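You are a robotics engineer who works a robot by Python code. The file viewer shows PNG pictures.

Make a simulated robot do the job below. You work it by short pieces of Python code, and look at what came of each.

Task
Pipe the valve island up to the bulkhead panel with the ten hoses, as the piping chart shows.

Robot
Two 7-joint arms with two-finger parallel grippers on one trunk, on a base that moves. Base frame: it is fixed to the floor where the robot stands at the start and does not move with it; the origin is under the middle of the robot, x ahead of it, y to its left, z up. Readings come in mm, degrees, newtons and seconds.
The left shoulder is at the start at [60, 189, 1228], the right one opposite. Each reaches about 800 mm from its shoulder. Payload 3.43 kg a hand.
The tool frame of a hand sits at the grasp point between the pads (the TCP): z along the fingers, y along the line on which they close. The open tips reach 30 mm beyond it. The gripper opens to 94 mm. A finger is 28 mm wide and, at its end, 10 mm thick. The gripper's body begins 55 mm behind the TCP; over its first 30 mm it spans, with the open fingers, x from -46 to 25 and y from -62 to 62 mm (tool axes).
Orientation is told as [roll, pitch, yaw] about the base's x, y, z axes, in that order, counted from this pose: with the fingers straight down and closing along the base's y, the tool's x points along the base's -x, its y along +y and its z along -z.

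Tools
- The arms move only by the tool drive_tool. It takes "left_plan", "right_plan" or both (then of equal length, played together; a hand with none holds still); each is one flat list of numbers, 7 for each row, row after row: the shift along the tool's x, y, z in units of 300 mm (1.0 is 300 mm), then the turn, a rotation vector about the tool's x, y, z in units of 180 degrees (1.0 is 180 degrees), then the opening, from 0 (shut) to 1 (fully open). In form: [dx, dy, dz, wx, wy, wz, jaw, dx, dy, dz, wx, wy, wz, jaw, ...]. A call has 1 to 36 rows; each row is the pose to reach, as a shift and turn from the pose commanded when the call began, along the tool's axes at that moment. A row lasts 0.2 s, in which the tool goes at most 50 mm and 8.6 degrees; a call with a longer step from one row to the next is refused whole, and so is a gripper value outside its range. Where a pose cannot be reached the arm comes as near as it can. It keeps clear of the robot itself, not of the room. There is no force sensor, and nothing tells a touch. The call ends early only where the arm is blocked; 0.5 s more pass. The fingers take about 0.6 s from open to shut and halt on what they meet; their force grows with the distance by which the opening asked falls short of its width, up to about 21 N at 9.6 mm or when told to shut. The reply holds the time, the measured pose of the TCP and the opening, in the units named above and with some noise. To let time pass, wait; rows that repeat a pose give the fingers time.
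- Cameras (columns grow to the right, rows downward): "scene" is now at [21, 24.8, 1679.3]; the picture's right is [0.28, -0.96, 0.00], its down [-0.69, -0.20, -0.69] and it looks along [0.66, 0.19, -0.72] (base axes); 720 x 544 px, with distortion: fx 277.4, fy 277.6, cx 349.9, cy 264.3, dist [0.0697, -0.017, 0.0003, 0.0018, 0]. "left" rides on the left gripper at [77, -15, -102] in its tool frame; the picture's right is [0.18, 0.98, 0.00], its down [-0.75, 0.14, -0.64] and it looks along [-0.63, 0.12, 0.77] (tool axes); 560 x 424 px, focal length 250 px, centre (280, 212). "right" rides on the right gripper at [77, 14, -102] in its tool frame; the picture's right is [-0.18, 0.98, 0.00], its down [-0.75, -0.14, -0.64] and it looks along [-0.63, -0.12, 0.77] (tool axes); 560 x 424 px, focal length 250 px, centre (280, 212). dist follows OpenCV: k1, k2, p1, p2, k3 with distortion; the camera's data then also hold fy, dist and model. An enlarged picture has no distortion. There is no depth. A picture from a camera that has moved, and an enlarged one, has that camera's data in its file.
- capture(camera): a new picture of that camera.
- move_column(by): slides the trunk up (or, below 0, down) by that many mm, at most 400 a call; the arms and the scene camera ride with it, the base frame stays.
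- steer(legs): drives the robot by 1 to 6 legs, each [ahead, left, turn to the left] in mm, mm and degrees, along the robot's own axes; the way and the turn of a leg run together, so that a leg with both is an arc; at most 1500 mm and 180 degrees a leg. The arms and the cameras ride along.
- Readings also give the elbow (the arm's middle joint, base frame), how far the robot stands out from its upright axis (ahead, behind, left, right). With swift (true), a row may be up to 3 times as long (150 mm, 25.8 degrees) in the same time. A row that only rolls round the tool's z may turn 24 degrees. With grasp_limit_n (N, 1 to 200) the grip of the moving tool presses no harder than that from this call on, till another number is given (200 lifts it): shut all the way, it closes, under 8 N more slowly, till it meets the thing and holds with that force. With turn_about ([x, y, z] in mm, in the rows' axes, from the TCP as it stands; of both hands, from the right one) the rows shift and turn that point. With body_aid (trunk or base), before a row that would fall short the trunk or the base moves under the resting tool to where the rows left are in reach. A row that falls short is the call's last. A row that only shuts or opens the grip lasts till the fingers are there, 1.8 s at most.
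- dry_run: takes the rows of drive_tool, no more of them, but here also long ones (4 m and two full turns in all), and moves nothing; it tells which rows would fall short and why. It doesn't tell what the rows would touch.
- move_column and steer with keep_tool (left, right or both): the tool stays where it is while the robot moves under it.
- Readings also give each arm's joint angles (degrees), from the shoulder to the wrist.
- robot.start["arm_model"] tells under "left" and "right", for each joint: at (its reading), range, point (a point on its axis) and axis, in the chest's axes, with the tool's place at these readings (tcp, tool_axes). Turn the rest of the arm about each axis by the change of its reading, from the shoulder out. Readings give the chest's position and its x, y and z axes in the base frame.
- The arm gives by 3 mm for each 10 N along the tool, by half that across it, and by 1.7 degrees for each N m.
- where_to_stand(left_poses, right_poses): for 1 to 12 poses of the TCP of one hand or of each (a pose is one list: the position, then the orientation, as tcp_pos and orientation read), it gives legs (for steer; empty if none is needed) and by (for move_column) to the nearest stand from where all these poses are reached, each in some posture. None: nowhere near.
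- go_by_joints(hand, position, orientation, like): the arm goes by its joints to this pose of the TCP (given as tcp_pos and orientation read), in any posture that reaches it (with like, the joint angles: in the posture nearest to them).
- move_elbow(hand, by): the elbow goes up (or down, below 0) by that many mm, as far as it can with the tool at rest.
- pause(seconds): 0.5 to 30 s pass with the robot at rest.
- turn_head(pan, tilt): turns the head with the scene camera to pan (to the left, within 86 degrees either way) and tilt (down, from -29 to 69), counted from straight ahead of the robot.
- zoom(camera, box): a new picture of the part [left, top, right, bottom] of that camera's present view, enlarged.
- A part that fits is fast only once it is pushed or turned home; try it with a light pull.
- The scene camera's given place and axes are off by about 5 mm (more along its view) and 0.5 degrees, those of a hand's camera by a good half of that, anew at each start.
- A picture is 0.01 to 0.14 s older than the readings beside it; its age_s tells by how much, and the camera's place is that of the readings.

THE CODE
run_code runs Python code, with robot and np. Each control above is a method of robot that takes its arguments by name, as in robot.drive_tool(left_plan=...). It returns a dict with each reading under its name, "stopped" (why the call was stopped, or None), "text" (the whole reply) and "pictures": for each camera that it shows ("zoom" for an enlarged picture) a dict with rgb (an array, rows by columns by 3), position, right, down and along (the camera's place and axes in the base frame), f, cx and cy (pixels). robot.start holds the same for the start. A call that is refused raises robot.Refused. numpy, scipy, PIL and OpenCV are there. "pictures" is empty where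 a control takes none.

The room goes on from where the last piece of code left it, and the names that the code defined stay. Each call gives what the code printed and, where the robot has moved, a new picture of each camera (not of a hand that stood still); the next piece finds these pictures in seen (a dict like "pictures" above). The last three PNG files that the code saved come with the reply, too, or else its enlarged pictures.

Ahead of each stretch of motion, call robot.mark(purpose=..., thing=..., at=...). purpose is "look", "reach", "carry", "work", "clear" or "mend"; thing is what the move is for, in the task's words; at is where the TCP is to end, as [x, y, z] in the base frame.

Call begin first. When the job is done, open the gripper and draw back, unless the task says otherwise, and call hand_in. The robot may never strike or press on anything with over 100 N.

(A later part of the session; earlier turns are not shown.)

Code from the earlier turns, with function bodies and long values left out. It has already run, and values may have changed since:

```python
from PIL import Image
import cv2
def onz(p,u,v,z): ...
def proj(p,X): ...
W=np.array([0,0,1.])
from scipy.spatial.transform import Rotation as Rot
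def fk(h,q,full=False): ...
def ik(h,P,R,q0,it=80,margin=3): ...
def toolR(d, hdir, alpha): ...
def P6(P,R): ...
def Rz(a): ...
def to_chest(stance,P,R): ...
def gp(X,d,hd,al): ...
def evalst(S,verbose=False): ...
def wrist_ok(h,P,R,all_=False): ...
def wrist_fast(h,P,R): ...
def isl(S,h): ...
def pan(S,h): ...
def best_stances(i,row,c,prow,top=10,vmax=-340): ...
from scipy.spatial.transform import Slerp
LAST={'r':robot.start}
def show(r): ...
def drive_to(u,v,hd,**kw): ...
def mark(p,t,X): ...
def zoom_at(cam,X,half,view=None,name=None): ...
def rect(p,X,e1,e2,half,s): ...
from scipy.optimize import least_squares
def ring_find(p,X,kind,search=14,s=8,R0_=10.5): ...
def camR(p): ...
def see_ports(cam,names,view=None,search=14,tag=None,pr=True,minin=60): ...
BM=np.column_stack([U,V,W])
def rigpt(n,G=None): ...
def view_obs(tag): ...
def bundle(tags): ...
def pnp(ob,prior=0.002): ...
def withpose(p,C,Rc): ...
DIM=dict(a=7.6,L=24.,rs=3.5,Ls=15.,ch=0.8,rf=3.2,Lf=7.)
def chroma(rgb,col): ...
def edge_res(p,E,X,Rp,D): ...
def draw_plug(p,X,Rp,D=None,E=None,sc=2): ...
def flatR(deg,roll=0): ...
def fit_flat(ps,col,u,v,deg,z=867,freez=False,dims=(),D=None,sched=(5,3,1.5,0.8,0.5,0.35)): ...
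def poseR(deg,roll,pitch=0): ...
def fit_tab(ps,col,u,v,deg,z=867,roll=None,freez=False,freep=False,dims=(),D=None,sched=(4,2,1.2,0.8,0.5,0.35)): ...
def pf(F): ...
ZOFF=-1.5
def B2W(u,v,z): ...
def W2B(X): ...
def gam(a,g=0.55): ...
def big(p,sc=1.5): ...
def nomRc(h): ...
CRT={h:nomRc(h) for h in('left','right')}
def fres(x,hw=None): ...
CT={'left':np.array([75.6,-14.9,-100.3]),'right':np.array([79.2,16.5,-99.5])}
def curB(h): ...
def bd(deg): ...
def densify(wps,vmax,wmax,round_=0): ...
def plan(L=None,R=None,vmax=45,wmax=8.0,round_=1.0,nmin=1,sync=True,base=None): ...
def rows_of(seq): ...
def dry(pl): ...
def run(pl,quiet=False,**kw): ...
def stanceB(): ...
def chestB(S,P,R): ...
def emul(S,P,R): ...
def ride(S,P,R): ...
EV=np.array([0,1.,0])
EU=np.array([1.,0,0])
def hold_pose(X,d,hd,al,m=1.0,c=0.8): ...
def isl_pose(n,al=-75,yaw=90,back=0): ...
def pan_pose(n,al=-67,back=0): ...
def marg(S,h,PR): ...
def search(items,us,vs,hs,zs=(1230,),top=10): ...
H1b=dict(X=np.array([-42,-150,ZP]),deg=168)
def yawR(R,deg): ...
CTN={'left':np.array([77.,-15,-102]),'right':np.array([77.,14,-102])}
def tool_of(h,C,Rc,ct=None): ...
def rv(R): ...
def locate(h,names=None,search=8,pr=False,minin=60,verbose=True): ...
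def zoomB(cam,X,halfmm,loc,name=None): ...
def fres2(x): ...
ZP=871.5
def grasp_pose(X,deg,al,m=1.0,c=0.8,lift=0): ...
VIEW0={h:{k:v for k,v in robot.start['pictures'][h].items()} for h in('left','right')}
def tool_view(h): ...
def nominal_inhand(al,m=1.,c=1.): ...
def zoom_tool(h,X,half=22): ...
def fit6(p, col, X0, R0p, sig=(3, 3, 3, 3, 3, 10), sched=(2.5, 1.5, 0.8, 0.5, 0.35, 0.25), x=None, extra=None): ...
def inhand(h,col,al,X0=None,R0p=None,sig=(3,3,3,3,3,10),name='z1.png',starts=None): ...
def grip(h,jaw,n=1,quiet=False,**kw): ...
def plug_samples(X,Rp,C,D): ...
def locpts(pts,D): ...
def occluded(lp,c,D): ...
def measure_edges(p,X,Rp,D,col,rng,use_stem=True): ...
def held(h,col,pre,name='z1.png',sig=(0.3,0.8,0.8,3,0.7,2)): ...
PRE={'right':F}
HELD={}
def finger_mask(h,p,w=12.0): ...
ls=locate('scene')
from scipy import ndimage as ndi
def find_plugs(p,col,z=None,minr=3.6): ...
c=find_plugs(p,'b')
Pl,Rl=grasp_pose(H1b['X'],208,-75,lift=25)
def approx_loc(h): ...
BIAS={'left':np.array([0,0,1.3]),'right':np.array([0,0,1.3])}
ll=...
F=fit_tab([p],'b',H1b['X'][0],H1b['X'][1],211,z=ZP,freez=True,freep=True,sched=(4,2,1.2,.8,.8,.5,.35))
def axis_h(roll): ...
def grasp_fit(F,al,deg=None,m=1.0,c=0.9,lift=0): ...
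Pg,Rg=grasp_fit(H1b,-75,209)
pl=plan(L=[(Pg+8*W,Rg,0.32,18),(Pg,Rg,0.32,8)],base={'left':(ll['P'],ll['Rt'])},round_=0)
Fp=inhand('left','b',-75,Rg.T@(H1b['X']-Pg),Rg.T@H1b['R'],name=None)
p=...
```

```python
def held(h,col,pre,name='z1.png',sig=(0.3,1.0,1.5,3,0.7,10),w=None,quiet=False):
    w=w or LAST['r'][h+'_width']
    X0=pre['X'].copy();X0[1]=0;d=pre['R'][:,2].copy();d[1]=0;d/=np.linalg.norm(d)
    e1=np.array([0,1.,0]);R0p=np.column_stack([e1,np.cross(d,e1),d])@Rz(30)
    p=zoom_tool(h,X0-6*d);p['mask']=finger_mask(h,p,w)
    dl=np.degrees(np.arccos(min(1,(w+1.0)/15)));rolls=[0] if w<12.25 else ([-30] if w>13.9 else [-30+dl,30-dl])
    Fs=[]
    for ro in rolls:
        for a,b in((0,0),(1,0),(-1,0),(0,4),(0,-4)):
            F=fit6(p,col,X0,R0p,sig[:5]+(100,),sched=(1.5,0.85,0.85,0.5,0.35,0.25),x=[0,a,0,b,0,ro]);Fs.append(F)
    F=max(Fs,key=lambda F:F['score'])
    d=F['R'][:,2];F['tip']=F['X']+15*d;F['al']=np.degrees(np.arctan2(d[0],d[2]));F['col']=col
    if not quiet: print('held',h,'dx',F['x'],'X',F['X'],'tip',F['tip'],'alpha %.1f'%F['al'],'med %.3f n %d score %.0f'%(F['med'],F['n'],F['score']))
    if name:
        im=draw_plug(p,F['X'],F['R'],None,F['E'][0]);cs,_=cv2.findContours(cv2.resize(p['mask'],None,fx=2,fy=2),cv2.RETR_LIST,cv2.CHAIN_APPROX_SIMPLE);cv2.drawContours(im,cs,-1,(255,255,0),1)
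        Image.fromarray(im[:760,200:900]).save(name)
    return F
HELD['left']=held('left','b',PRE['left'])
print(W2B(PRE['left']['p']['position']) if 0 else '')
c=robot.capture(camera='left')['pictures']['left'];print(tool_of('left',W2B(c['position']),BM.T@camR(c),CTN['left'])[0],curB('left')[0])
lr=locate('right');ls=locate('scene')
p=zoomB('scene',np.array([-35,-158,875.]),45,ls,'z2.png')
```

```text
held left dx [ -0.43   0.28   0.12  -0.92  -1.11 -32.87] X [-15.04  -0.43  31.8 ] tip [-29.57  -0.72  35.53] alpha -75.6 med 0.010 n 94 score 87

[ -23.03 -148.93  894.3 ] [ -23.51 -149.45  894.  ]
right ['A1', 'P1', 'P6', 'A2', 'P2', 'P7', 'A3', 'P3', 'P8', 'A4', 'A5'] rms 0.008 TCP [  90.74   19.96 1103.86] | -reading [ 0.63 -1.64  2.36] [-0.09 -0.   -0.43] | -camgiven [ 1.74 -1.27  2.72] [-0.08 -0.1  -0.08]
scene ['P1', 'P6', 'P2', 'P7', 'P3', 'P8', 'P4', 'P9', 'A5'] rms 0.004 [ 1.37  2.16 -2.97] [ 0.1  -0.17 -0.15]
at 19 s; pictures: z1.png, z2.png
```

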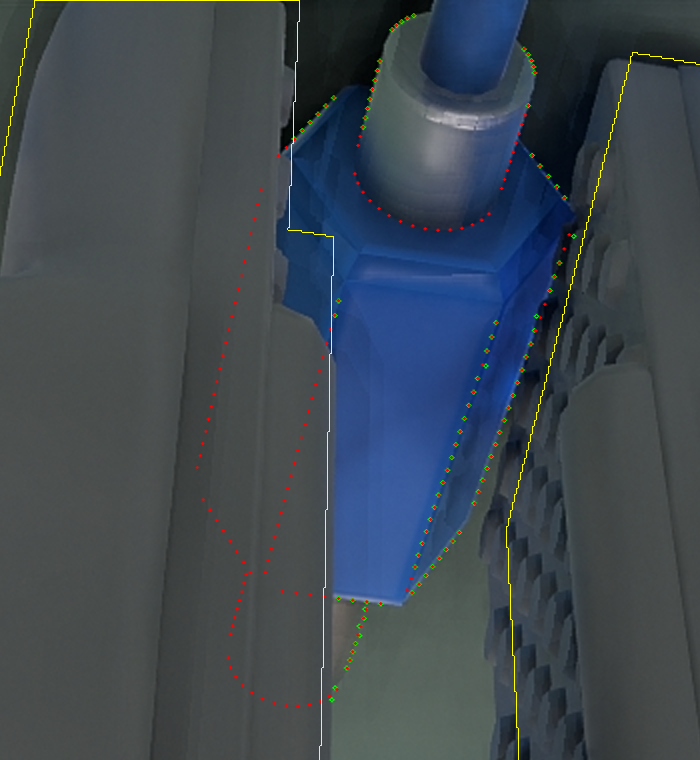

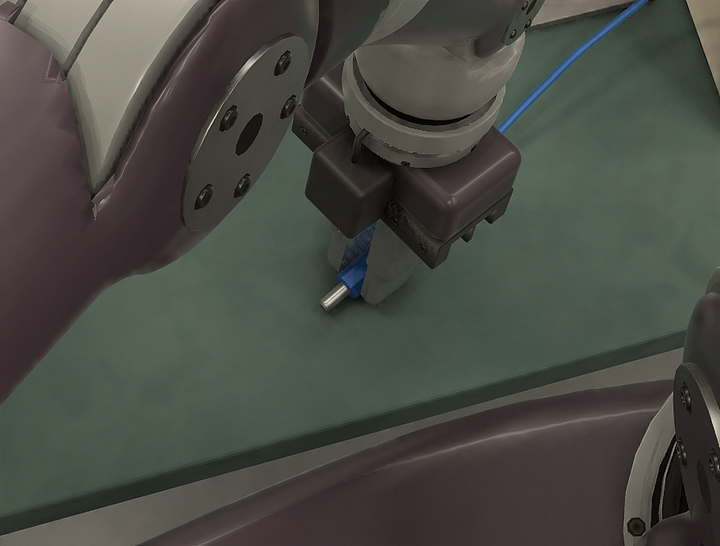

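```python
F=fit_tab([p],'b',-41.8,-161.5,209,z=870.3,roll=0,sched=(2,1.2,.8,.8,.5));pf(F)
print('tip px now',proj(p,F['X']+15*F['R'][:,2]),'old place',proj(p,np.array([-41.7,-161.4,870.3])+15*bd(211)))
Image.fromarray(draw_plug(p,F['X'],F['R'],None,F['E'][0],4)[950:1350,1150:1700]).save('z1.png')
def target(h,n,back,yaw=90,F=None,lat=(0,0,0)):
    # hand pose that puts the held plug's hex face 'back' mm before port n
    F=F or HELD[h];d=F['R'][:,2];y=np.array([0,1.,0]);y=y-d*(y@d);y/=np.linalg.norm(y)
    if n[0]=='P': D=EV;Y=toolR(EV,bd(0)*np.sin(np.radians(yaw-90))+W*np.cos(np.radians(yaw-90)),-70)[:,1]
    else: D=-W;Y=toolR(-W,bd(yaw+180),-70)[:,1]
    R=np.column_stack([D,Y,np.cross(D,Y)])@np.column_stack([d,y,np.cross(d,y)]).T
    return rigpt(n)-back*D+np.array(lat)-R@F['X'],R
Pl0,Rl0=curB('left');Pr0,Rr0=curB('right')
Pi,Ri=target('left','A5',40)
print(Pi,marg(stanceB(),'left',(Pi,Ri)))
def joint_path(h,q0,q1,n):
    S=stanceB();Rc=Rz(S[2]);C=np.array([S[0],S[1],S[3]-ZOFF]);out=[]
    for t in np.linspace(0,1,n+1):
        p_,r_=fk(h,np.array(q0)*(1-t)+np.array(q1)*t);out.append((C+Rc@p_,Rc@r_))
    return out
for P_,R_ in joint_path('left',LAST['r']['left_joint angles'],marg(stanceB(),'left',(Pi,Ri))[1],5): print(P_,R_[:,2],R_[:,0])
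Prw,Rrw=hold_pose(np.array([120,75,1140.]),bd(100),W,-67)
Rm=Slerp([0,1],Rot.from_matrix([Rl0,Ri]))(0.55).as_matrix()
pl=plan(L=[(Pl0+35*W,Rl0,0,20),(np.array([50,-60,1000.]),Rm,0),(Pi+40*W,Ri,0),(Pi,Ri,0,20)],R=[(Prw,Rrw,0)],vmax=35);dry(pl)
```

```text
X [ -42.94 -160.35  870.3 ] deg 207.5 roll -6.3 pitch 0.0 med 0.091 [104] score 50
tip px now [322.09 306.9 ] old place [326.3  309.54]
[104.    10.95 972.49] (np.float64(21.679574965030383), array([-68.1 ,  68.  ,  30.53,  49.53,  69.72, -61.14, 150.32]))
[ -24.94 -148.5   897.07] [-0.23 -0.13 -0.97] [ 0.84  0.47 -0.26]
[  68.69 -126.44  878.75] [ 0.14  0.03 -0.99] [0.8  0.58 0.13]
[136.92 -86.01 887.94] [ 0.39  0.28 -0.88] [0.61 0.64 0.48]
[165.18 -38.52 913.45] [ 0.45  0.58 -0.68] [0.34 0.59 0.73]
[150.74  -0.81 943.86] [ 0.3   0.83 -0.46] [0.11 0.45 0.89]
[103.34  10.74 971.72] [ 0.    0.97 -0.25] [-0.02  0.25  0.97]
dry 18 rows: left hand would fall short: row 4, 5, 6, 7, 8, 9, 10, 11, 12, 13, 14, 15, 16, 17, 18 (row 4: joint 6, 7 at its end (1 is at the shoulder); short by 17.0 mm and 7.0 degrees; another posture of the arm reaches the last pose; with body_aid the robot looks for a place from which the rows are in reach)
at 19 s; pictures: scene, z1.png
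```

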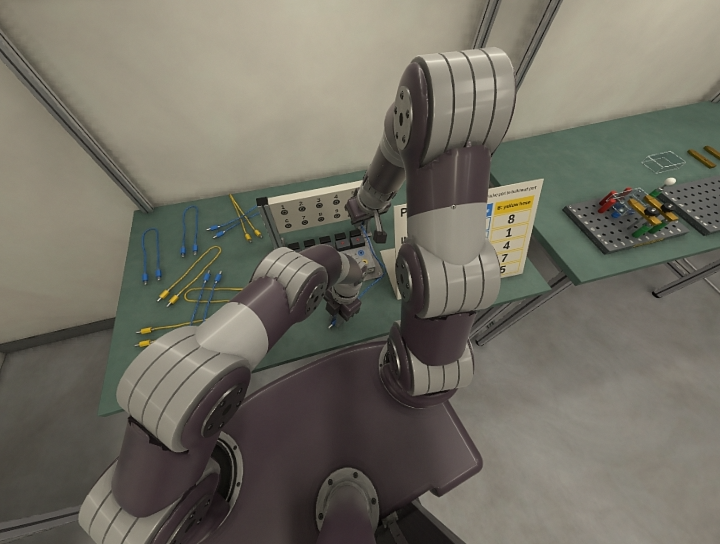

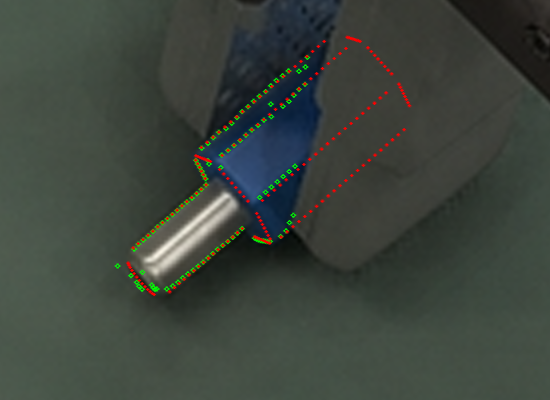

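```python
EST={}
def fkB(h,q,S=None):
    S=S or stanceB();Rc=Rz(S[2]);p_,r_=fk(h,q);return np.array([S[0],S[1],S[3]-ZOFF])+Rc@p_,Rc@r_
def wrist_path(h,q0,q1,Ps,R0_,R1_,jaw,n=10,S=None,ease=None):
    # Ps: TCP polyline; wrist joints run evenly from q0 to q1
    Ps=np.array(Ps,float);s=np.r_[0,np.cumsum(np.linalg.norm(np.diff(Ps,axis=0),axis=1))];s/=s[-1];out=[];q0=np.array(q0,float);q1=np.array(q1,float)
    E0=rv(R0_@fkB(h,q0,S)[1].T);E1=rv(R1_@fkB(h,q1,S)[1].T)
    for t in np.linspace(0,1,n+1)[1:]:
        P=np.array([np.interp(t,s,Ps[:,k]) for k in range(3)]);tt=ease(t) if ease else t;q=q0*(1-tt)+q1*tt
        def f(y):
            qq=q.copy();qq[:4]=y;return np.r_[fkB(h,qq,S)[0]-P,(y[1]-q[1])*0.3,0.3*max(0,25-y[3])]
        q[:4]=least_squares(f,q[:4]).x
        R=Rot.from_rotvec(np.radians(E0*(1-t)+E1*t)).as_matrix()@fkB(h,q,S)[1];out.append((P,R,jaw(t) if callable(jaw) else jaw))
    return out
q0=LAST['r']['left_joint angles'];Pi,Ri=target('left','A5',35)
q1=marg(stanceB(),'left',(Pi+40*W,Ri))[1];print(q1)
wp=wrist_path('left',q0,q1,[Pl0+30*W,np.array([30,-90,990.]),np.array([85,-25,1015.]),Pi+40*W],Rl0,Ri,0)
for w in wp: print(w[0],w[1][:,2],w[1][:,0],'wrist',w[0]-205*w[1][:,2],'cam',w[0]+w[1]@CT['left'])
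pl=plan(L=[(Pl0+30*W,Rl0,0,20)]+wp+[(Pi,Ri,0,20)],R=[(Prw,Rrw,0)],vmax=35);dry(pl)
```

```text
[-68.1   59.    37.81  48.62  71.1  -60.26 147.49]
[ -11.45 -136.05  938.88] [-0.07 -0.11 -0.99] [ 0.81  0.58 -0.12] wrist [   2.75 -113.23 1142.11] cam [  47.73  -69.75 1027.28]
[   0.62 -122.64  953.76] [ 0.07 -0.03 -1.  ] [0.74 0.67 0.03] wrist [ -13.86 -115.55 1158.12] cam [  39.82  -57.97 1053.72]
[  12.68 -109.24  968.64] [ 0.18  0.08 -0.98] [0.66 0.73 0.18] wrist [ -23.31 -125.59 1169.79] cam [  34.23  -52.18 1078.15]
[ 24.74 -95.84 983.52] [ 0.24  0.22 -0.95] [0.57 0.76 0.32] wrist [ -25.21 -140.34 1177.29] cam [  31.95  -51.3  1100.47]
[ 38.18 -80.34 993.72] [ 0.28  0.36 -0.89] [0.48 0.75 0.46] wrist [ -18.49 -155.05 1176.01] cam [  34.75  -51.93 1115.76]
[  52.67  -63.21 1000.3 ] [ 0.28  0.51 -0.81] [0.4  0.71 0.58] wrist [  -4.09 -168.22 1166.97] cam [  42.24  -53.43 1124.83]
[  67.16  -46.09 1006.89] [ 0.25  0.65 -0.71] [0.32 0.64 0.7 ] wrist [  16.02 -180.09 1153.36] cam [  52.93  -56.66 1130.98]
[  81.65  -28.96 1013.48] [ 0.2   0.78 -0.59] [0.24 0.55 0.8 ] wrist [  41.34 -189.3  1134.69] cam [  66.15  -60.91 1133.69]
[  93.26   -9.38 1011.74] [ 0.11  0.89 -0.44] [0.15 0.43 0.89] wrist [  70.37 -191.7  1102.63] cam [  78.73  -62.98 1124.11]
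[ 104.     10.95 1007.49] [ 0.01  0.97 -0.25] [-0.02  0.25  0.97] wrist [ 102.88 -187.64 1058.33] cam [  87.21  -66.39 1104.7 ]
dry 18 rows: every row is in reach
at 19 s; pictures: scene
```

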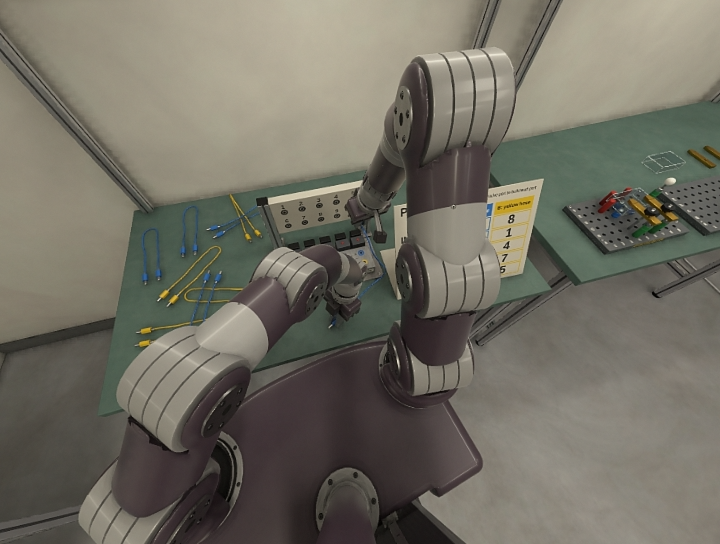

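```python
def runE(pl,**kw):
    r=run(pl,**kw)
    for h,s in pl.items(): EST[h]=s[-1][:2] if not r['stopped'] else curB(h)
    return r
Pi,Ri=target('left','A5',30,yaw=84)
q1=marg(stanceB(),'left',(Pi+35*W,Ri));print(q1);q1=q1[1]
Pl0=Pg;Rl0=Rg
wp=wrist_path('left',q0,q1,[Pl0+30*W,np.array([30,-90,985.]),np.array([85,-25,1005.]),Pi+35*W],Rl0,Ri,0)
Prw,Rrw=hold_pose(np.array([195,125,1190.]),bd(55),W,-67)
pl=plan(L=[(Pl0+30*W,Rl0,0,20)]+wp+[(Pi,Ri,0,20)],R=[(Pr0+np.array([20,40,70]),Rr0,0,20),(Prw,Rrw,0,15)],vmax=35,base={'left':(Pl0,Rl0)},sync=False);d=dry(pl)
if 'every row' in d['text']:
    mark('carry','blue hose to CHUTE A',B2W(*Pi))
    r=runE(pl)
    HELD['left']=held('left','b',PRE['left'])
    ll=locate('left')
```

```text
(np.float64(18.966338467724086), array([-66.39,  56.  ,  43.32,  49.49,  61.76, -57.76, 153.03]))
dry 17 rows: every row is in reach
left B [ 99.51  10.81 959.7 ] o [4.4, 75.1, -122.9] w 13.6 q [-66.  79.   3.  77.  57. -62. 162.]
right B [ 179.33  102.3  1216.1 ] o [-0.2, -22.8, 23.6] w 12.0 q [ 18.  26.  -4.  98. -16.  41.  38.]
base [-103.91 -461.89] 99.8 chest z 1229.1 t 23.6 stopped None
  err left [-1.66 -0.29 -2.79] [-0.44  0.02  0.24]
  err right [-0.98 -1.73 -0.29] [-0.27 -0.04 -0.08]
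held left dx [ -0.03  -0.49   0.69  -1.1    0.06 -33.17] X [-15.39  -0.03  32.68] tip [-29.93  -0.01  36.37] alpha -75.8 med 0.015 n 79 score 65
left ['A2', 'A3', 'B3', 'A4', 'P9', 'P10'] rms 0.008 TCP [101.8    9.71 962.1 ] | -reading [ 2.3 -1.1  2.4] [ 0.28 -0.14 -0.73] | -camgiven [ 0.82 -3.1   0.98] [-0.04 -0.02 -0.43]
at 24 s; pictures: scene, right, left, z1.png
```

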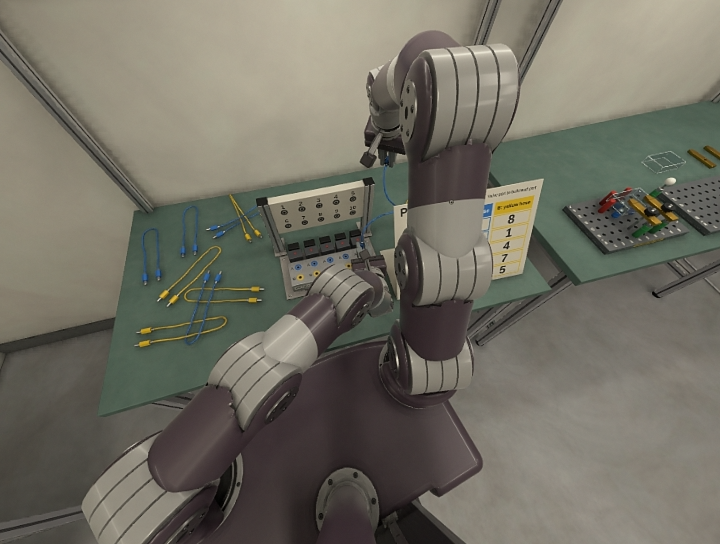

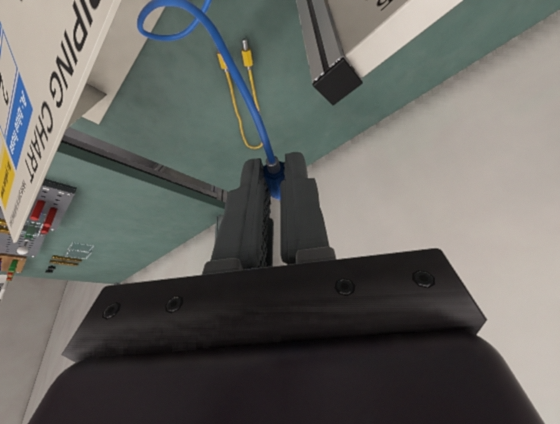

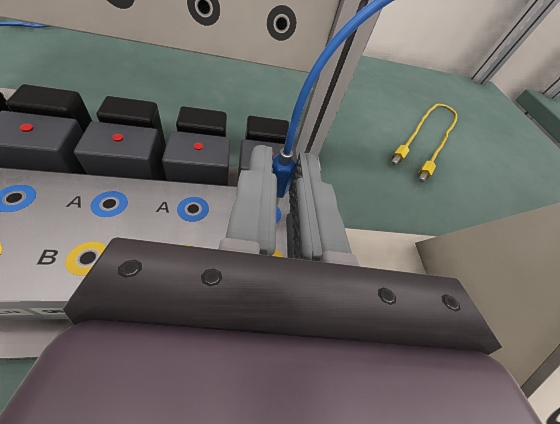

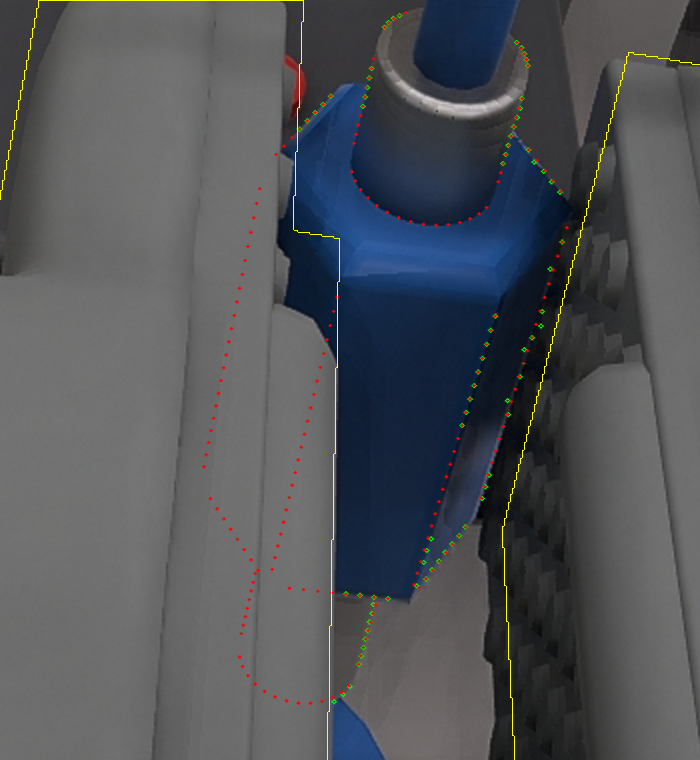

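```python
def fit6(p,col,X0,R0p,sig=(3,3,3,3,3,10),sched=(2.5,1.5,0.8,0.5,0.35,0.25),x=None,extra=None,slos=None):
    Rb=R0p@Rz(-30);sig=np.array(sig,float);x=np.zeros(6) if x is None else np.array(x,float)
    los=X0-12*R0p[:,2]-p['position'];los=Rb.T@los/np.linalg.norm(los)
    def un(x): return X0+Rb@x[:3],Rb@Rot.from_euler('xy',x[3:5],degrees=True).as_matrix()@Rz(30+x[5])
    ps=[p]+(extra or [])
    for rng in sched:
        X,Rp=un(x);Es=[measure_edges(q,X,Rp,DIM,col,rng) for q in ps];c=max(0.05,rng/6);sp=0.08 if rng<0.9 else 0.6
        def f(y):
            X,Rp=un(y);return np.concatenate([edge_res(q,E,X,Rp,DIM) for q,E in zip(ps,Es)])
        def fr(y):
            e=f(y);return np.r_[np.sign(e)*c*np.sqrt(np.log1p((e/c)**2)),y/sig*sp,(y[:3]@los)/slos*sp if slos else 0]
        s=least_squares(fr,x,max_nfev=20);x=s.x
    X,Rp=un(x);e=f(x)
    return dict(X=X,R=Rp,x=x,E=Es,p=p,med=np.median(np.abs(e)) if len(e) else 9,n=len(e),score=float(np.exp(-(e/0.1)**2).sum()))
def held(h,col,pre,name='z1.png',sig=(0.3,1.0,1.5,3,0.7,10),w=None,quiet=False,slos=0.15):
    w=w or LAST['r'][h+'_width']
    X0=pre['X'].copy();X0[1]=0;d=pre['R'][:,2].copy();d[1]=0;d/=np.linalg.norm(d)
    e1=np.array([0,1.,0]);R0p=np.column_stack([e1,np.cross(d,e1),d])@Rz(30)
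    p=zoom_tool(h,X0-6*d);p['mask']=finger_mask(h,p,w)
    rolls=[0] if w<12.5 else [-30,-15,15]
    Fs=[fit6(p,col,X0,R0p,sig[:5]+(100,),sched=(1.5,0.85,0.85,0.5,0.35,0.25),x=[0,a,0,b,0,ro],slos=slos) for ro in rolls for a,b in((0,0),(1,0),(-1,0),(0,4),(0,-4))]
    F=max(Fs,key=lambda F:F['score'])
    d=F['R'][:,2];F['tip']=F['X']+15*d;F['al']=np.degrees(np.arctan2(d[0],d[2]));F['col']=col
    if not quiet: print('held',h,'dx',F['x'],'X',F['X'],'tip',F['tip'],'alpha %.1f'%F['al'],'med %.3f n %d score %.0f'%(F['med'],F['n'],F['score']))
    if name:
        im=draw_plug(p,F['X'],F['R'],None,F['E'][0]);Image.fromarray(im[:760,200:900]).save(name)
    return F
def port_err(h,n,loc):
    F=HELD[h];tip=loc['P']+loc['Rt']@F['tip'];d=loc['Rt']@F['R'][:,2];D=EV if n[0]=='P' else -W
    e=tip-rigpt(n);dep=e@D
    print('port',n,'tip lateral',e-dep*D,'depth %.2f'%dep,'tilt',np.degrees(np.cross(D,d)));return e-dep*D,dep
HELD['left']=held('left','b',PRE['left'],name=None)
port_err('left','A5',ll)
Pi,Ri=target('left','A5',17.5,yaw=84)
pl=plan(L=[(Pi,Ri,0,7)],base={'left':(ll['P'],ll['Rt'])})
r=runE(pl)
ll=locate('left');HELD['left']=held('left','b',PRE['left']);port_err('left','A5',ll)
```

```text
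held left dx [-0.1  -0.05  0.02 -0.29  0.13 27.21] X [-14.86  -0.1   32.09] tip [-29.35  -0.07  35.98] alpha -74.9 med 0.023 n 77 score 63
port A5 tip lateral [ 1.64 -1.1   0.  ] depth -14.66 tilt [ 0.33 -1.41  0.  ]
left B [ 99.6   12.97 948.8 ] o [0.6, 74.8, -126.1] w 13.6 q [-66.  81.   2.  74.  58. -62. 161.]
right B [ 179.51  102.4  1216.1 ] o [-0.2, -22.8, 23.6] w 12.0 q [ 18.  26.  -4.  98. -16.  41.  38.]
base [-103.91 -461.89] 99.8 chest z 1229.1 t 24.2 stopped None
  err left [-1.72  1.97 -1.38] [-0.18 -0.27  0.72]
left ['A2', 'A3', 'B3', 'A4'] rms 0.005 TCP [101.62  11.34 950.65] | -reading [ 2.02 -1.63  1.85] [ 0.25 -0.1  -0.62] | -camgiven [ 1.21 -2.74  1.28] [ 0.14 -0.05 -0.51]
held left dx [ -0.08  -0.03   0.07  -0.46   0.18 -34.42] X [-14.91  -0.08  32.08] tip [-29.41  -0.03  35.93] alpha -75.1 med 0.029 n 67 score 51
port A5 tip lateral [0.54 0.32 0.  ] depth -2.97 tilt [-0.11 -0.41  0.  ]
at 24 s; pictures: scene, left, z1.png
```

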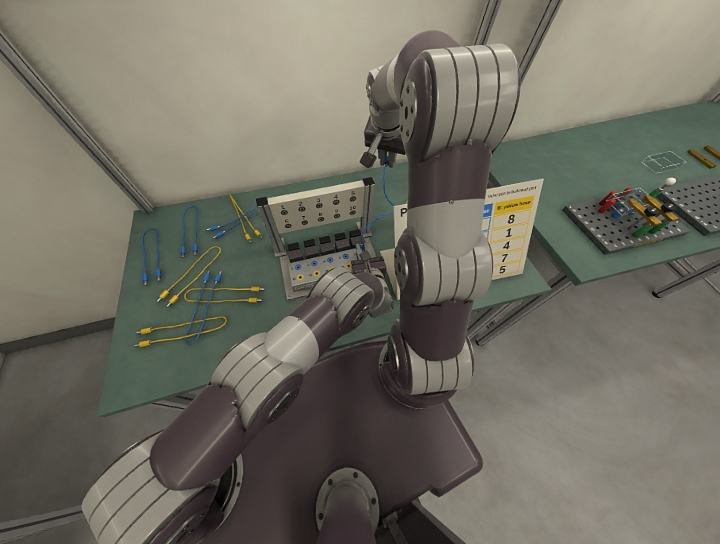

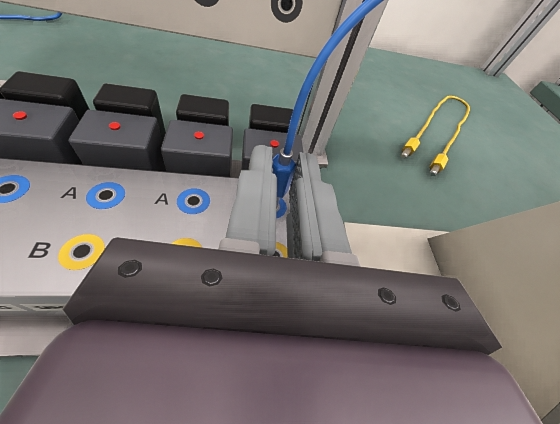

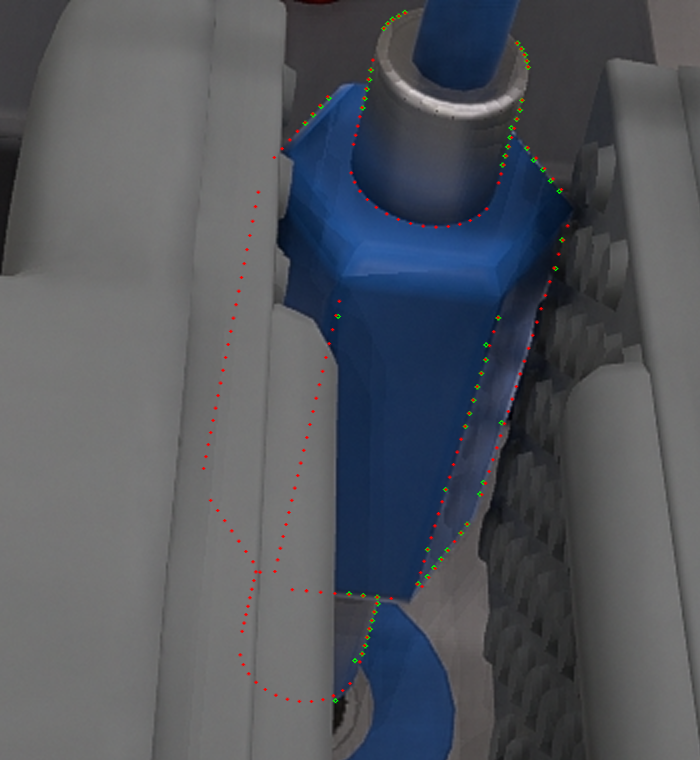

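```python
def move_axial(h,n,loc,depths,v=4,fix_rot=False,yaw=90,lat=True,jaw=0):
    F=HELD[h];D=EV if n[0]=='P' else -W;tip=loc['P']+loc['Rt']@F['tip'];e=tip-rigpt(n);dep=e@D;el=(e-dep*D)*lat
    wps=[(loc['P']-el+(x-dep)*D,loc['Rt'],jaw,v) for x in depths]
    return plan(**{h[0].upper():wps},base={h:(loc['P'],loc['Rt'])},round_=0)
mark('work','blue hose into CHUTE A',B2W(*target('left','A5',0,yaw=84)[0]))
r=runE(move_axial('left','A5',ll,[-2,9]))
ll=locate('left');H0=HELD['left'];HELD['left']=held('left','b',PRE['left']);port_err('left','A5',ll)
```

```text
left B [100.53  13.55 938.9 ] o [0.8, 75.1, -125.9] w 13.6 q [-66.  83.   2.  72.  58. -62. 161.]
right B [ 179.51  102.4  1216.  ] o [-0.1, -22.8, 23.6] w 12.0 q [ 18.  26.  -4.  98. -16.  41.  37.]
base [-103.91 -461.89] 99.8 chest z 1229.1 t 25.4 stopped None
  err left [-0.55  2.52  0.23] [0.04 0.03 0.63]
left ['A3', 'B3', 'A4'] rms 0.003 TCP [101.15  11.31 940.25] | -reading [ 0.61 -2.24  1.35] [ 0.12 -0.11 -0.68] | -camgiven [ 2.39 -4.19  1.67] [ 0.06 -0.15 -0.55]
held left dx [ -0.22   0.19   0.26  -1.55  -0.21 -35.35] X [-15.16  -0.22  31.91] tip [-29.73  -0.28  35.49] alpha -76.2 med 0.015 n 74 score 59
port A5 tip lateral [-0.15 -0.09  0.  ] depth 7.54 tilt [-0.98  0.01  0.  ]
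at 25 s; pictures: scene, left, z1.png
```

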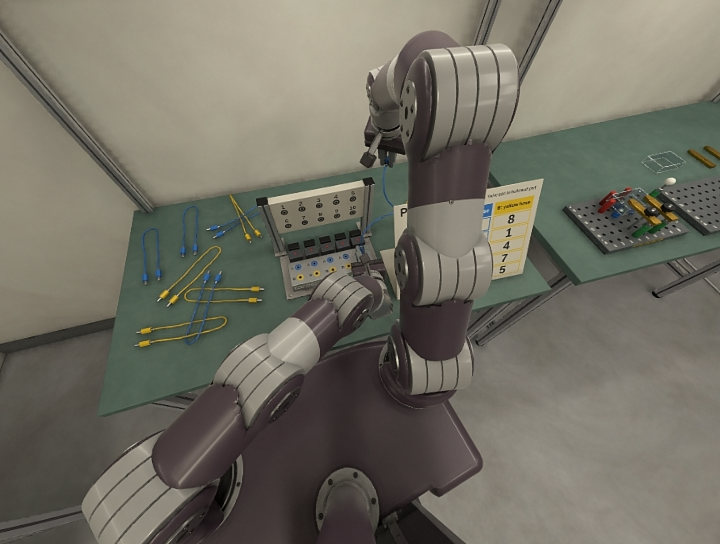

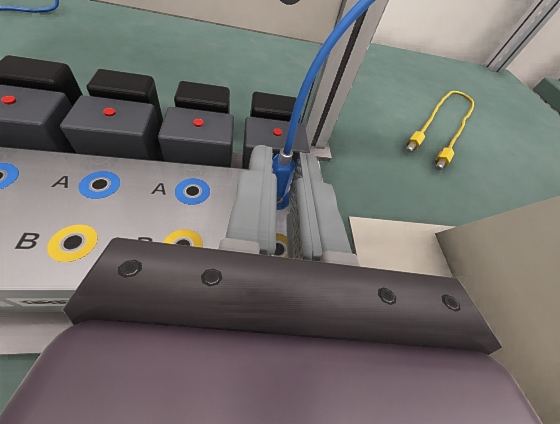

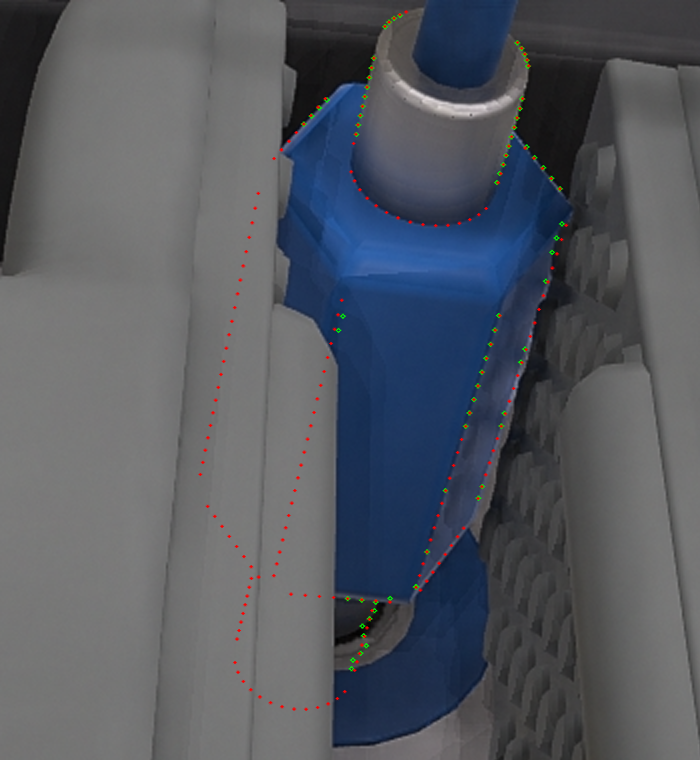

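```python
HELD['left']=H0
def push(h,n,dist,v=3,jaw=0,quiet=False):
    P,R=EST[h];D=EV if n[0]=='P' else -W
    return runE(plan(**{h[0].upper():[(P+dist*D,R,jaw,v)]},base={h:(P,R)},round_=0),quiet=quiet)
r=push('left','A5',8)
ll=locate('left',pr=True);port_err('left','A5',ll);F=held('left','b',PRE['left'])
```

```text
left B [ 99.9   13.63 932.9 ] o [0.9, 75.3, -125.7] w 13.6 q [-66.  84.   2.  71.  58. -62. 161.]
right B [ 179.39  102.21 1217.3 ] o [-0.1, -22.8, 23.6] w 12.0 q [ 18.  26.  -4.  98. -16.  41.  37.]
base [-103.94 -462.02] 99.8 chest z 1229.3 t 26.4 stopped None
  err left [-1.18  2.61  2.23] [ 0.24 -0.02  0.73]
A3 B [ -3.34  39.03 910.  ] off [-3.34  1.03  0.  ] r 10.64 120
B3 B [ -3.06   0.61 910.  ] off [-3.06  0.61  0.  ] r 10.64 120
A4 B [ 49.31  39.39 910.  ] off [-2.69  1.39  0.  ] r 10.60 120
B4 B [ 49.64   1.05 910.  ] off [-2.36  1.05  0.  ] r 10.58 69
left ['A3', 'B3', 'A4', 'B4'] rms 0.005 TCP [101.19  11.07 934.41] | -reading [ 1.29 -2.56  1.51] [ 0.34 -0.09 -0.69] | -camgiven [ 1.58 -3.12  1.08] [ 0.15 -0.15 -0.53]
port A5 tip lateral [0.15 0.43 0.  ] depth 12.98 tilt [ 0.48 -0.52  0.  ]
held left dx [-0.21  0.18  0.26 -1.53 -0.15 24.67] X [-15.15  -0.21  31.93] tip [-29.71  -0.25  35.51] alpha -76.2 med 0.011 n 66 score 55
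at 26 s; pictures: scene, left, z1.png
```

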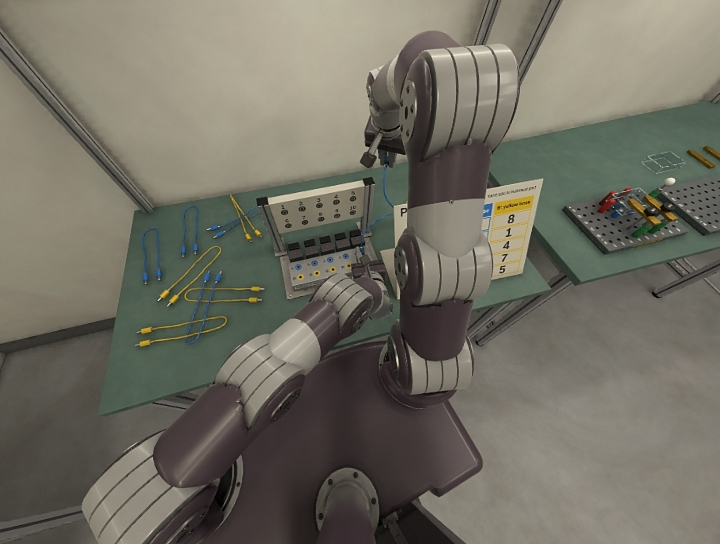

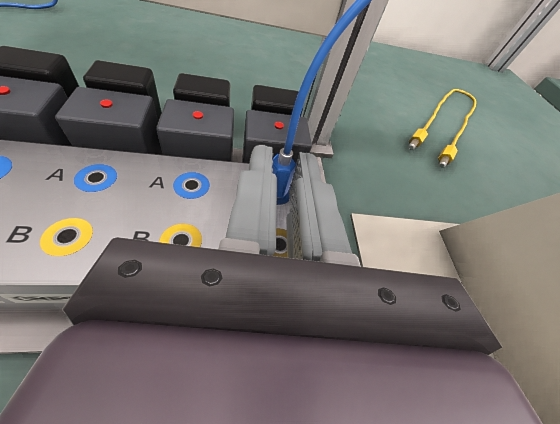

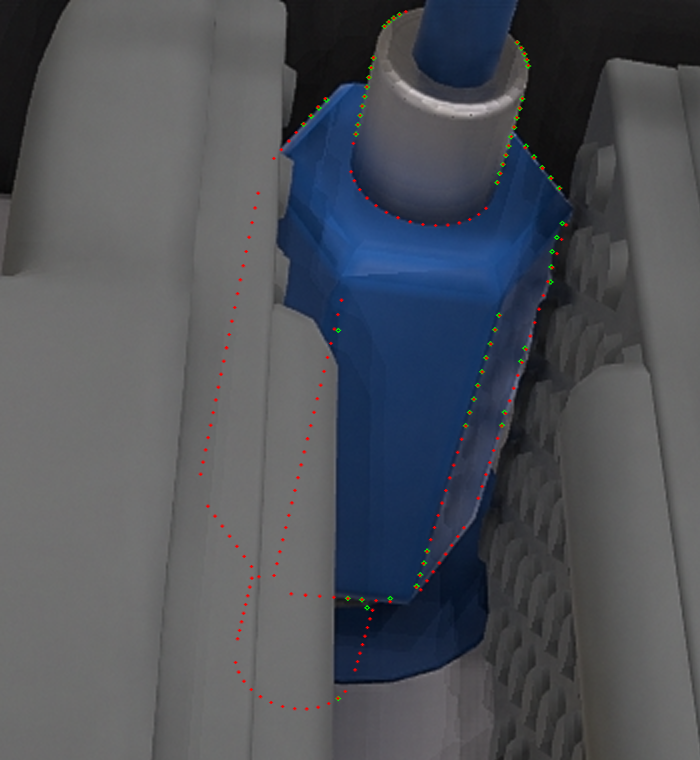

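```python
r=push('left','A5',3)
ll=locate('left');port_err('left','A5',ll);F=held('left','b',PRE['left'])
```

```text
left B [100.64  12.79 930.4 ] o [1.1, 75.6, -125.6] w 13.6 q [-66.  85.   2.  70.  58. -63. 161.]
right B [ 179.16  102.19 1217.5 ] o [-0.1, -22.8, 23.5] w 12.0 q [ 18.  26.  -4.  98. -16.  41.  37.]
base [-103.91 -461.89] 99.8 chest z 1229.4 t 26.9 stopped None
  err left [-0.44  1.77  2.73] [ 0.54 -0.09  0.64]
left ['A3', 'B3', 'A4', 'B4'] rms 0.008 TCP [101.15  10.94 932.37] | -reading [ 0.51 -1.85  1.97] [ 0.18 -0.07 -0.61] | -camgiven [ 1.77 -2.71  2.19] [ 0.01 -0.   -0.56]
port A5 tip lateral [0.16 0.4  0.  ] depth 14.96 tilt [ 0.61 -0.57  0.  ]
held left dx [ -0.21   0.07   0.14  -0.98  -0.12 -35.03] X [-15.01  -0.21  32.  ] tip [-29.54  -0.24  35.72] alpha -75.6 med 0.012 n 64 score 53
at 27 s; pictures: scene, z1.png
```

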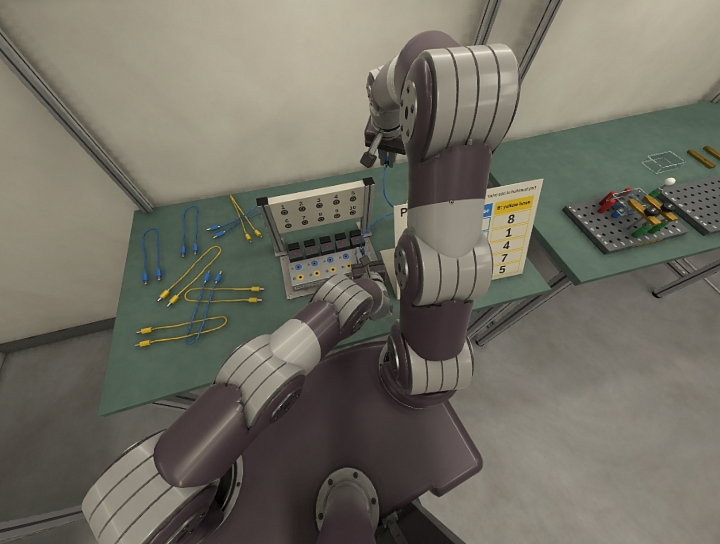

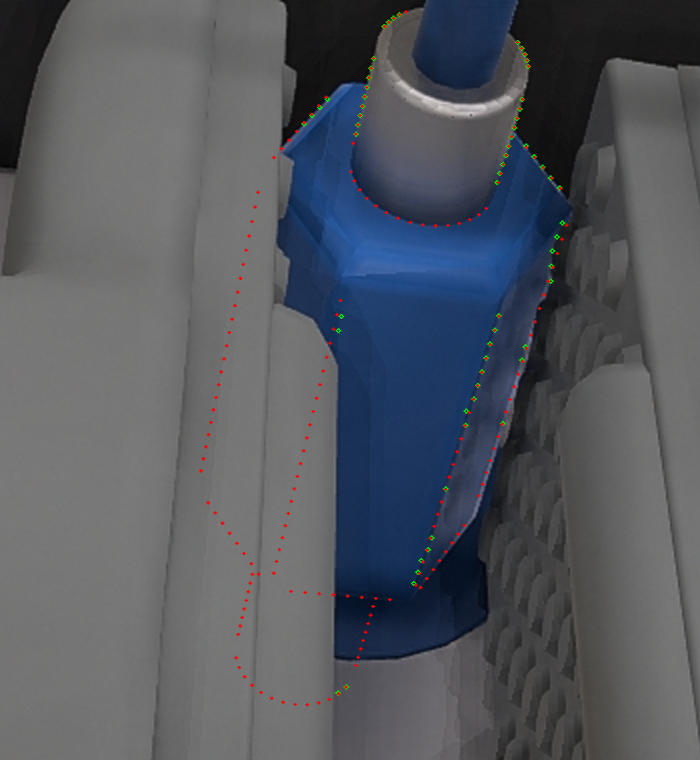

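```python
r=push('left','A5',1.5,quiet=True)
ll=locate('left');port_err('left','A5',ll)
r=push('left','A5',-9.5,v=4,quiet=True)
ll=locate('left');port_err('left','A5',ll);F=held('left','b',PRE['left'])
```

```text
left ['A3', 'B3', 'A4', 'B4'] rms 0.008 TCP [101.21  10.86 932.25] | -reading [ 0.52 -1.85  1.95] [ 0.16 -0.04 -0.46] | -camgiven [ 1.44 -3.99  1.86] [-0.07 -0.09 -0.52]
port A5 tip lateral [0.18 0.44 0.  ] depth 14.99 tilt [ 0.8  -0.53  0.  ]
left ['A3', 'B3', 'A4', 'B4'] rms 0.005 TCP [101.2   11.42 932.88] | -reading [ 1.4  -2.38  2.58] [ 0.45 -0.11 -0.62] | -camgiven [ 1.17 -4.4   0.99] [ 0.17 -0.12 -0.5 ]
port A5 tip lateral [0.11 0.26 0.  ] depth 14.89 tilt [-0.29 -0.32  0.  ]
held left dx [ -0.2    0.1    0.18  -1.12  -0.15 -35.05] X [-15.05  -0.2   31.98] tip [-29.59  -0.24  35.66] alpha -75.8 med 0.013 n 63 score 53
at 28 s; pictures: scene, z1.png
```

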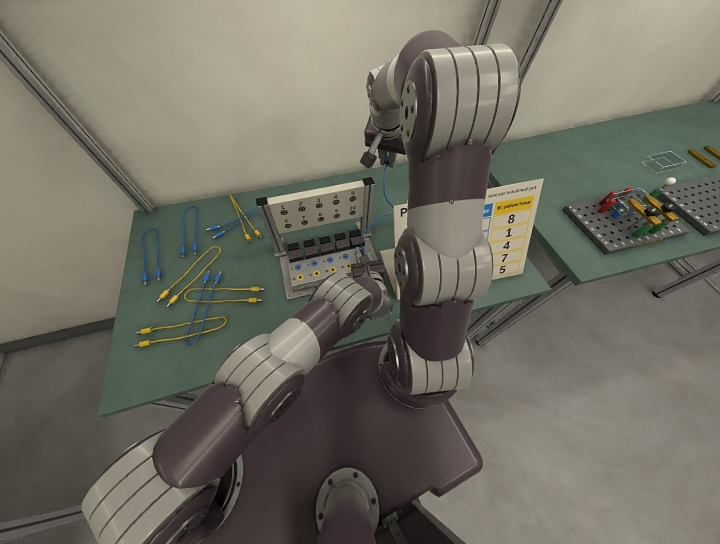

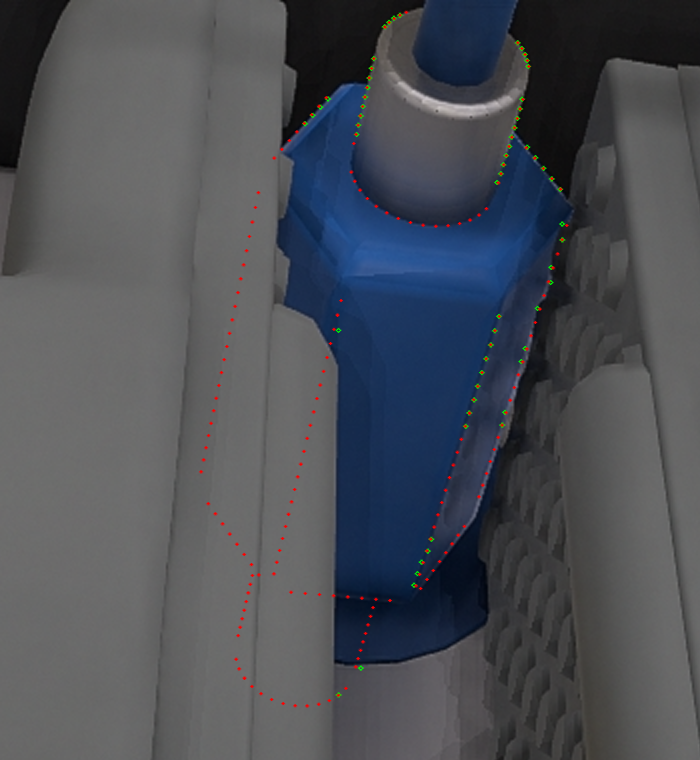

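```python
def release(h,n,jaw=0.27):
    P,R=EST[h];D=EV if n[0]=='P' else -W
    return runE(plan(**{h[0].upper():[(P+3*D,R,0.0,3),(P+3*D,R,jaw,3)]},base={h:(P,R)},round_=0,nmin=2),quiet=True)
Pl0,Rl0=EST['left'];Pl0=Pl0-3*W
Lst=np.array([-300,-140,1030.]);Rls=toolR(bd(130),W,-80)
q0=np.array(LAST['r']['left_joint angles']);m1,q1=marg(stanceB(),'left',(Lst,Rls));print(m1,q1)
Pb=Pl0-85*Rl0[:,2]+15*W
qb=ik('left',*chestB(stanceB(),Pb,Rl0),q0)[0];print(qb)
wp=wrist_path('left',qb,q1,[Pb,np.array([-40,-110,1010.]),Lst],Rl0,Rls,0.32)
plL=plan(L=[(Pl0-45*Rl0[:,2],Rl0,0.27,25),(Pb,Rl0,0.3)]+wp,base={'left':(Pl0,Rl0)});dry(plL)
HELD['right']=held('right','b',PRE['right'],name=None)
Pp,Rp_=target('right','P9',32);print(Pp,marg(stanceB(),'right',(Pp,Rp_)))
Pr0,Rr0=EST['right']
plR=plan(R=[(np.array([140,45,1130.]),Rz(-15)@Rp_,0),(Pp+np.array([10,-20,25]),Rp_,0),(Pp,Rp_,0,15)],vmax=30,base={'right':(Pr0,Rr0)})
def merge(a,b,delay):
    (ha,sa),(hb,sb)=list(a.items())[0],list(b.items())[0];sb=[sb[0]]*delay+sb;n=max(len(sa),len(sb))
    return {ha:sa+[sa[-1]]*(n-len(sa)),hb:sb+[sb[-1]]*(n-len(sb))}
pl=merge(plL,plR,6);d=dry(pl)
```

```text
26.0 [-14.38   8.    36.07 119.1  -36.17  11.92  79.72]
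[-75.43  71.48   7.92  87.71  63.35 -68.87 168.42]
dry 22 rows: left hand would fall short: row 2, 3, 4, 5, 6, 7, 8 (row 2: the arm would meet the robot's body; short by 19.0 mm and 0.0 degrees; another posture of the arm reaches the last pose; with body_aid the robot looks for a place from which the rows are in reach)
held right dx [ 0.11  0.56  0.45 -0.39  0.17  0.2 ] X [-13.26   0.11  33.83] tip [-27.09   0.15  39.65] alpha -67.2 med 0.016 n 70 score 56
[  52.04   83.6  1019.84] (np.float64(47.0), array([  6.48,  29.  ,  25.22,  99.78, -22.8 ,   3.49,  25.97]))
dry 22 rows: left hand would fall short: row 2, 3, 4, 5, 6, 7, 8 (row 2: the arm would meet the robot's body; short by 19.0 mm and 0.0 degrees; another posture of the arm reaches the last pose; with body_aid the robot looks for a place from which the rows are in reach)
at 28 s; pictures: scene, 381_zoom.png
```

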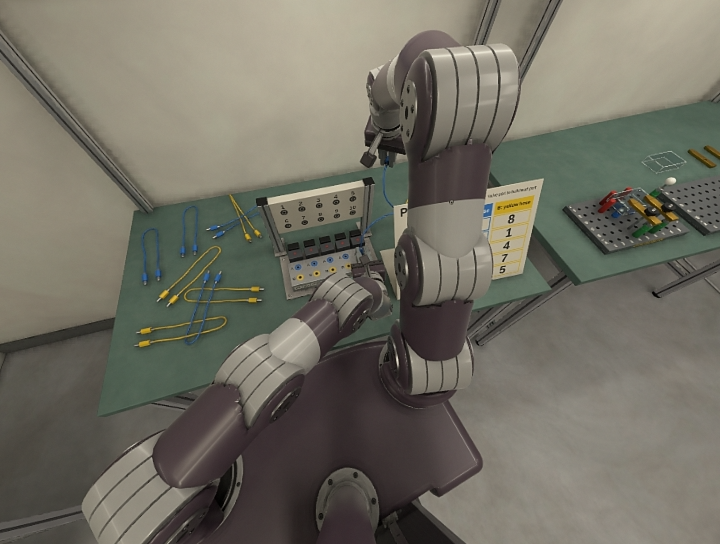

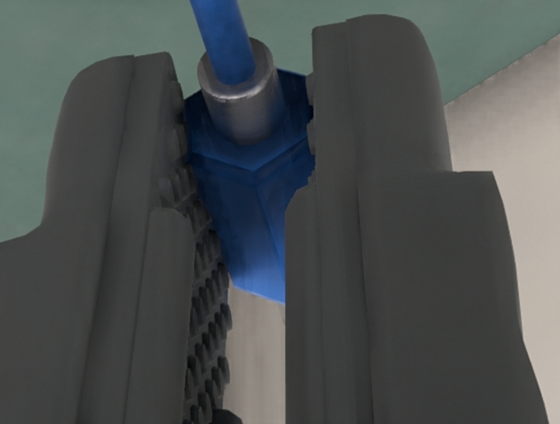

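```python
def flat(v): v=np.array([v[0],v[1],0.]);return v/np.linalg.norm(v)
Pb=Pl0-28*flat(Rl0[:,2])+6*W
wp=wrist_path('left',q0,q1,[Pb,Pb+np.array([-40,-15,30]),np.array([-80,-70,1010.]),Lst],Rl0,Rls,0.32)
plL=plan(L=[(Pb,Rl0,0.27,15)]+wp,base={'left':(Pl0,Rl0)},round_=0.7)
pl=merge(plL,plR,5);d=dry(pl)
if 'every row' in d['text']:
    mark('clear','blue hose in CHUTE A',B2W(*Lst))
    release('left','A5')
    mark('carry','blue hose to bulkhead port 9',B2W(*Pp))
    r=runE(pl)
    HELD['right']=held('right','b',PRE['right'])
    lr=locate('right');port_err('right','P9',lr)
```

```text
dry 21 rows: every row is in reach
left B [-300.47 -140.42 1031.2 ] o [0.0, -9.9, 98.9] w 29.8 q [-14.   8.  35. 120. -37.  12.  81.]
right B [  51.42   81.16 1020.1 ] o [-0.2, -22.4, 58.0] w 12.0 q [  6.  30.  23. 102. -29.   4.  33.]
base [-103.91 -461.89] 99.8 chest z 1230.4 t 34.8 stopped None
  err left [-0.47 -0.42  1.2 ] [-0.13 -0.06  0.34]
  err right [-0.62 -2.44  0.26] [-0.42 -0.18 -0.51]
held right dx [-0.02  0.58  0.43 -0.43 -0.22 -0.13] X [-13.25  -0.02  33.8 ] tip [-27.08  -0.07  39.6 ] alpha -67.2 med 0.012 n 67 score 56
right ['P6', 'P2', 'P7', 'P8'] rms 0.002 TCP [  52.73   80.65 1022.39] | -reading [ 1.32 -0.5   2.29] [-0.07  0.05 -0.26] | -camgiven [ 2.64 -1.65  3.57] [-0.2  -0.02 -0.01]
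port P9 tip lateral [1.53 0.   2.25] depth -20.20 tilt [-0.44  0.   -1.16]
at 35 s; pictures: scene, right, left, z1.png
```

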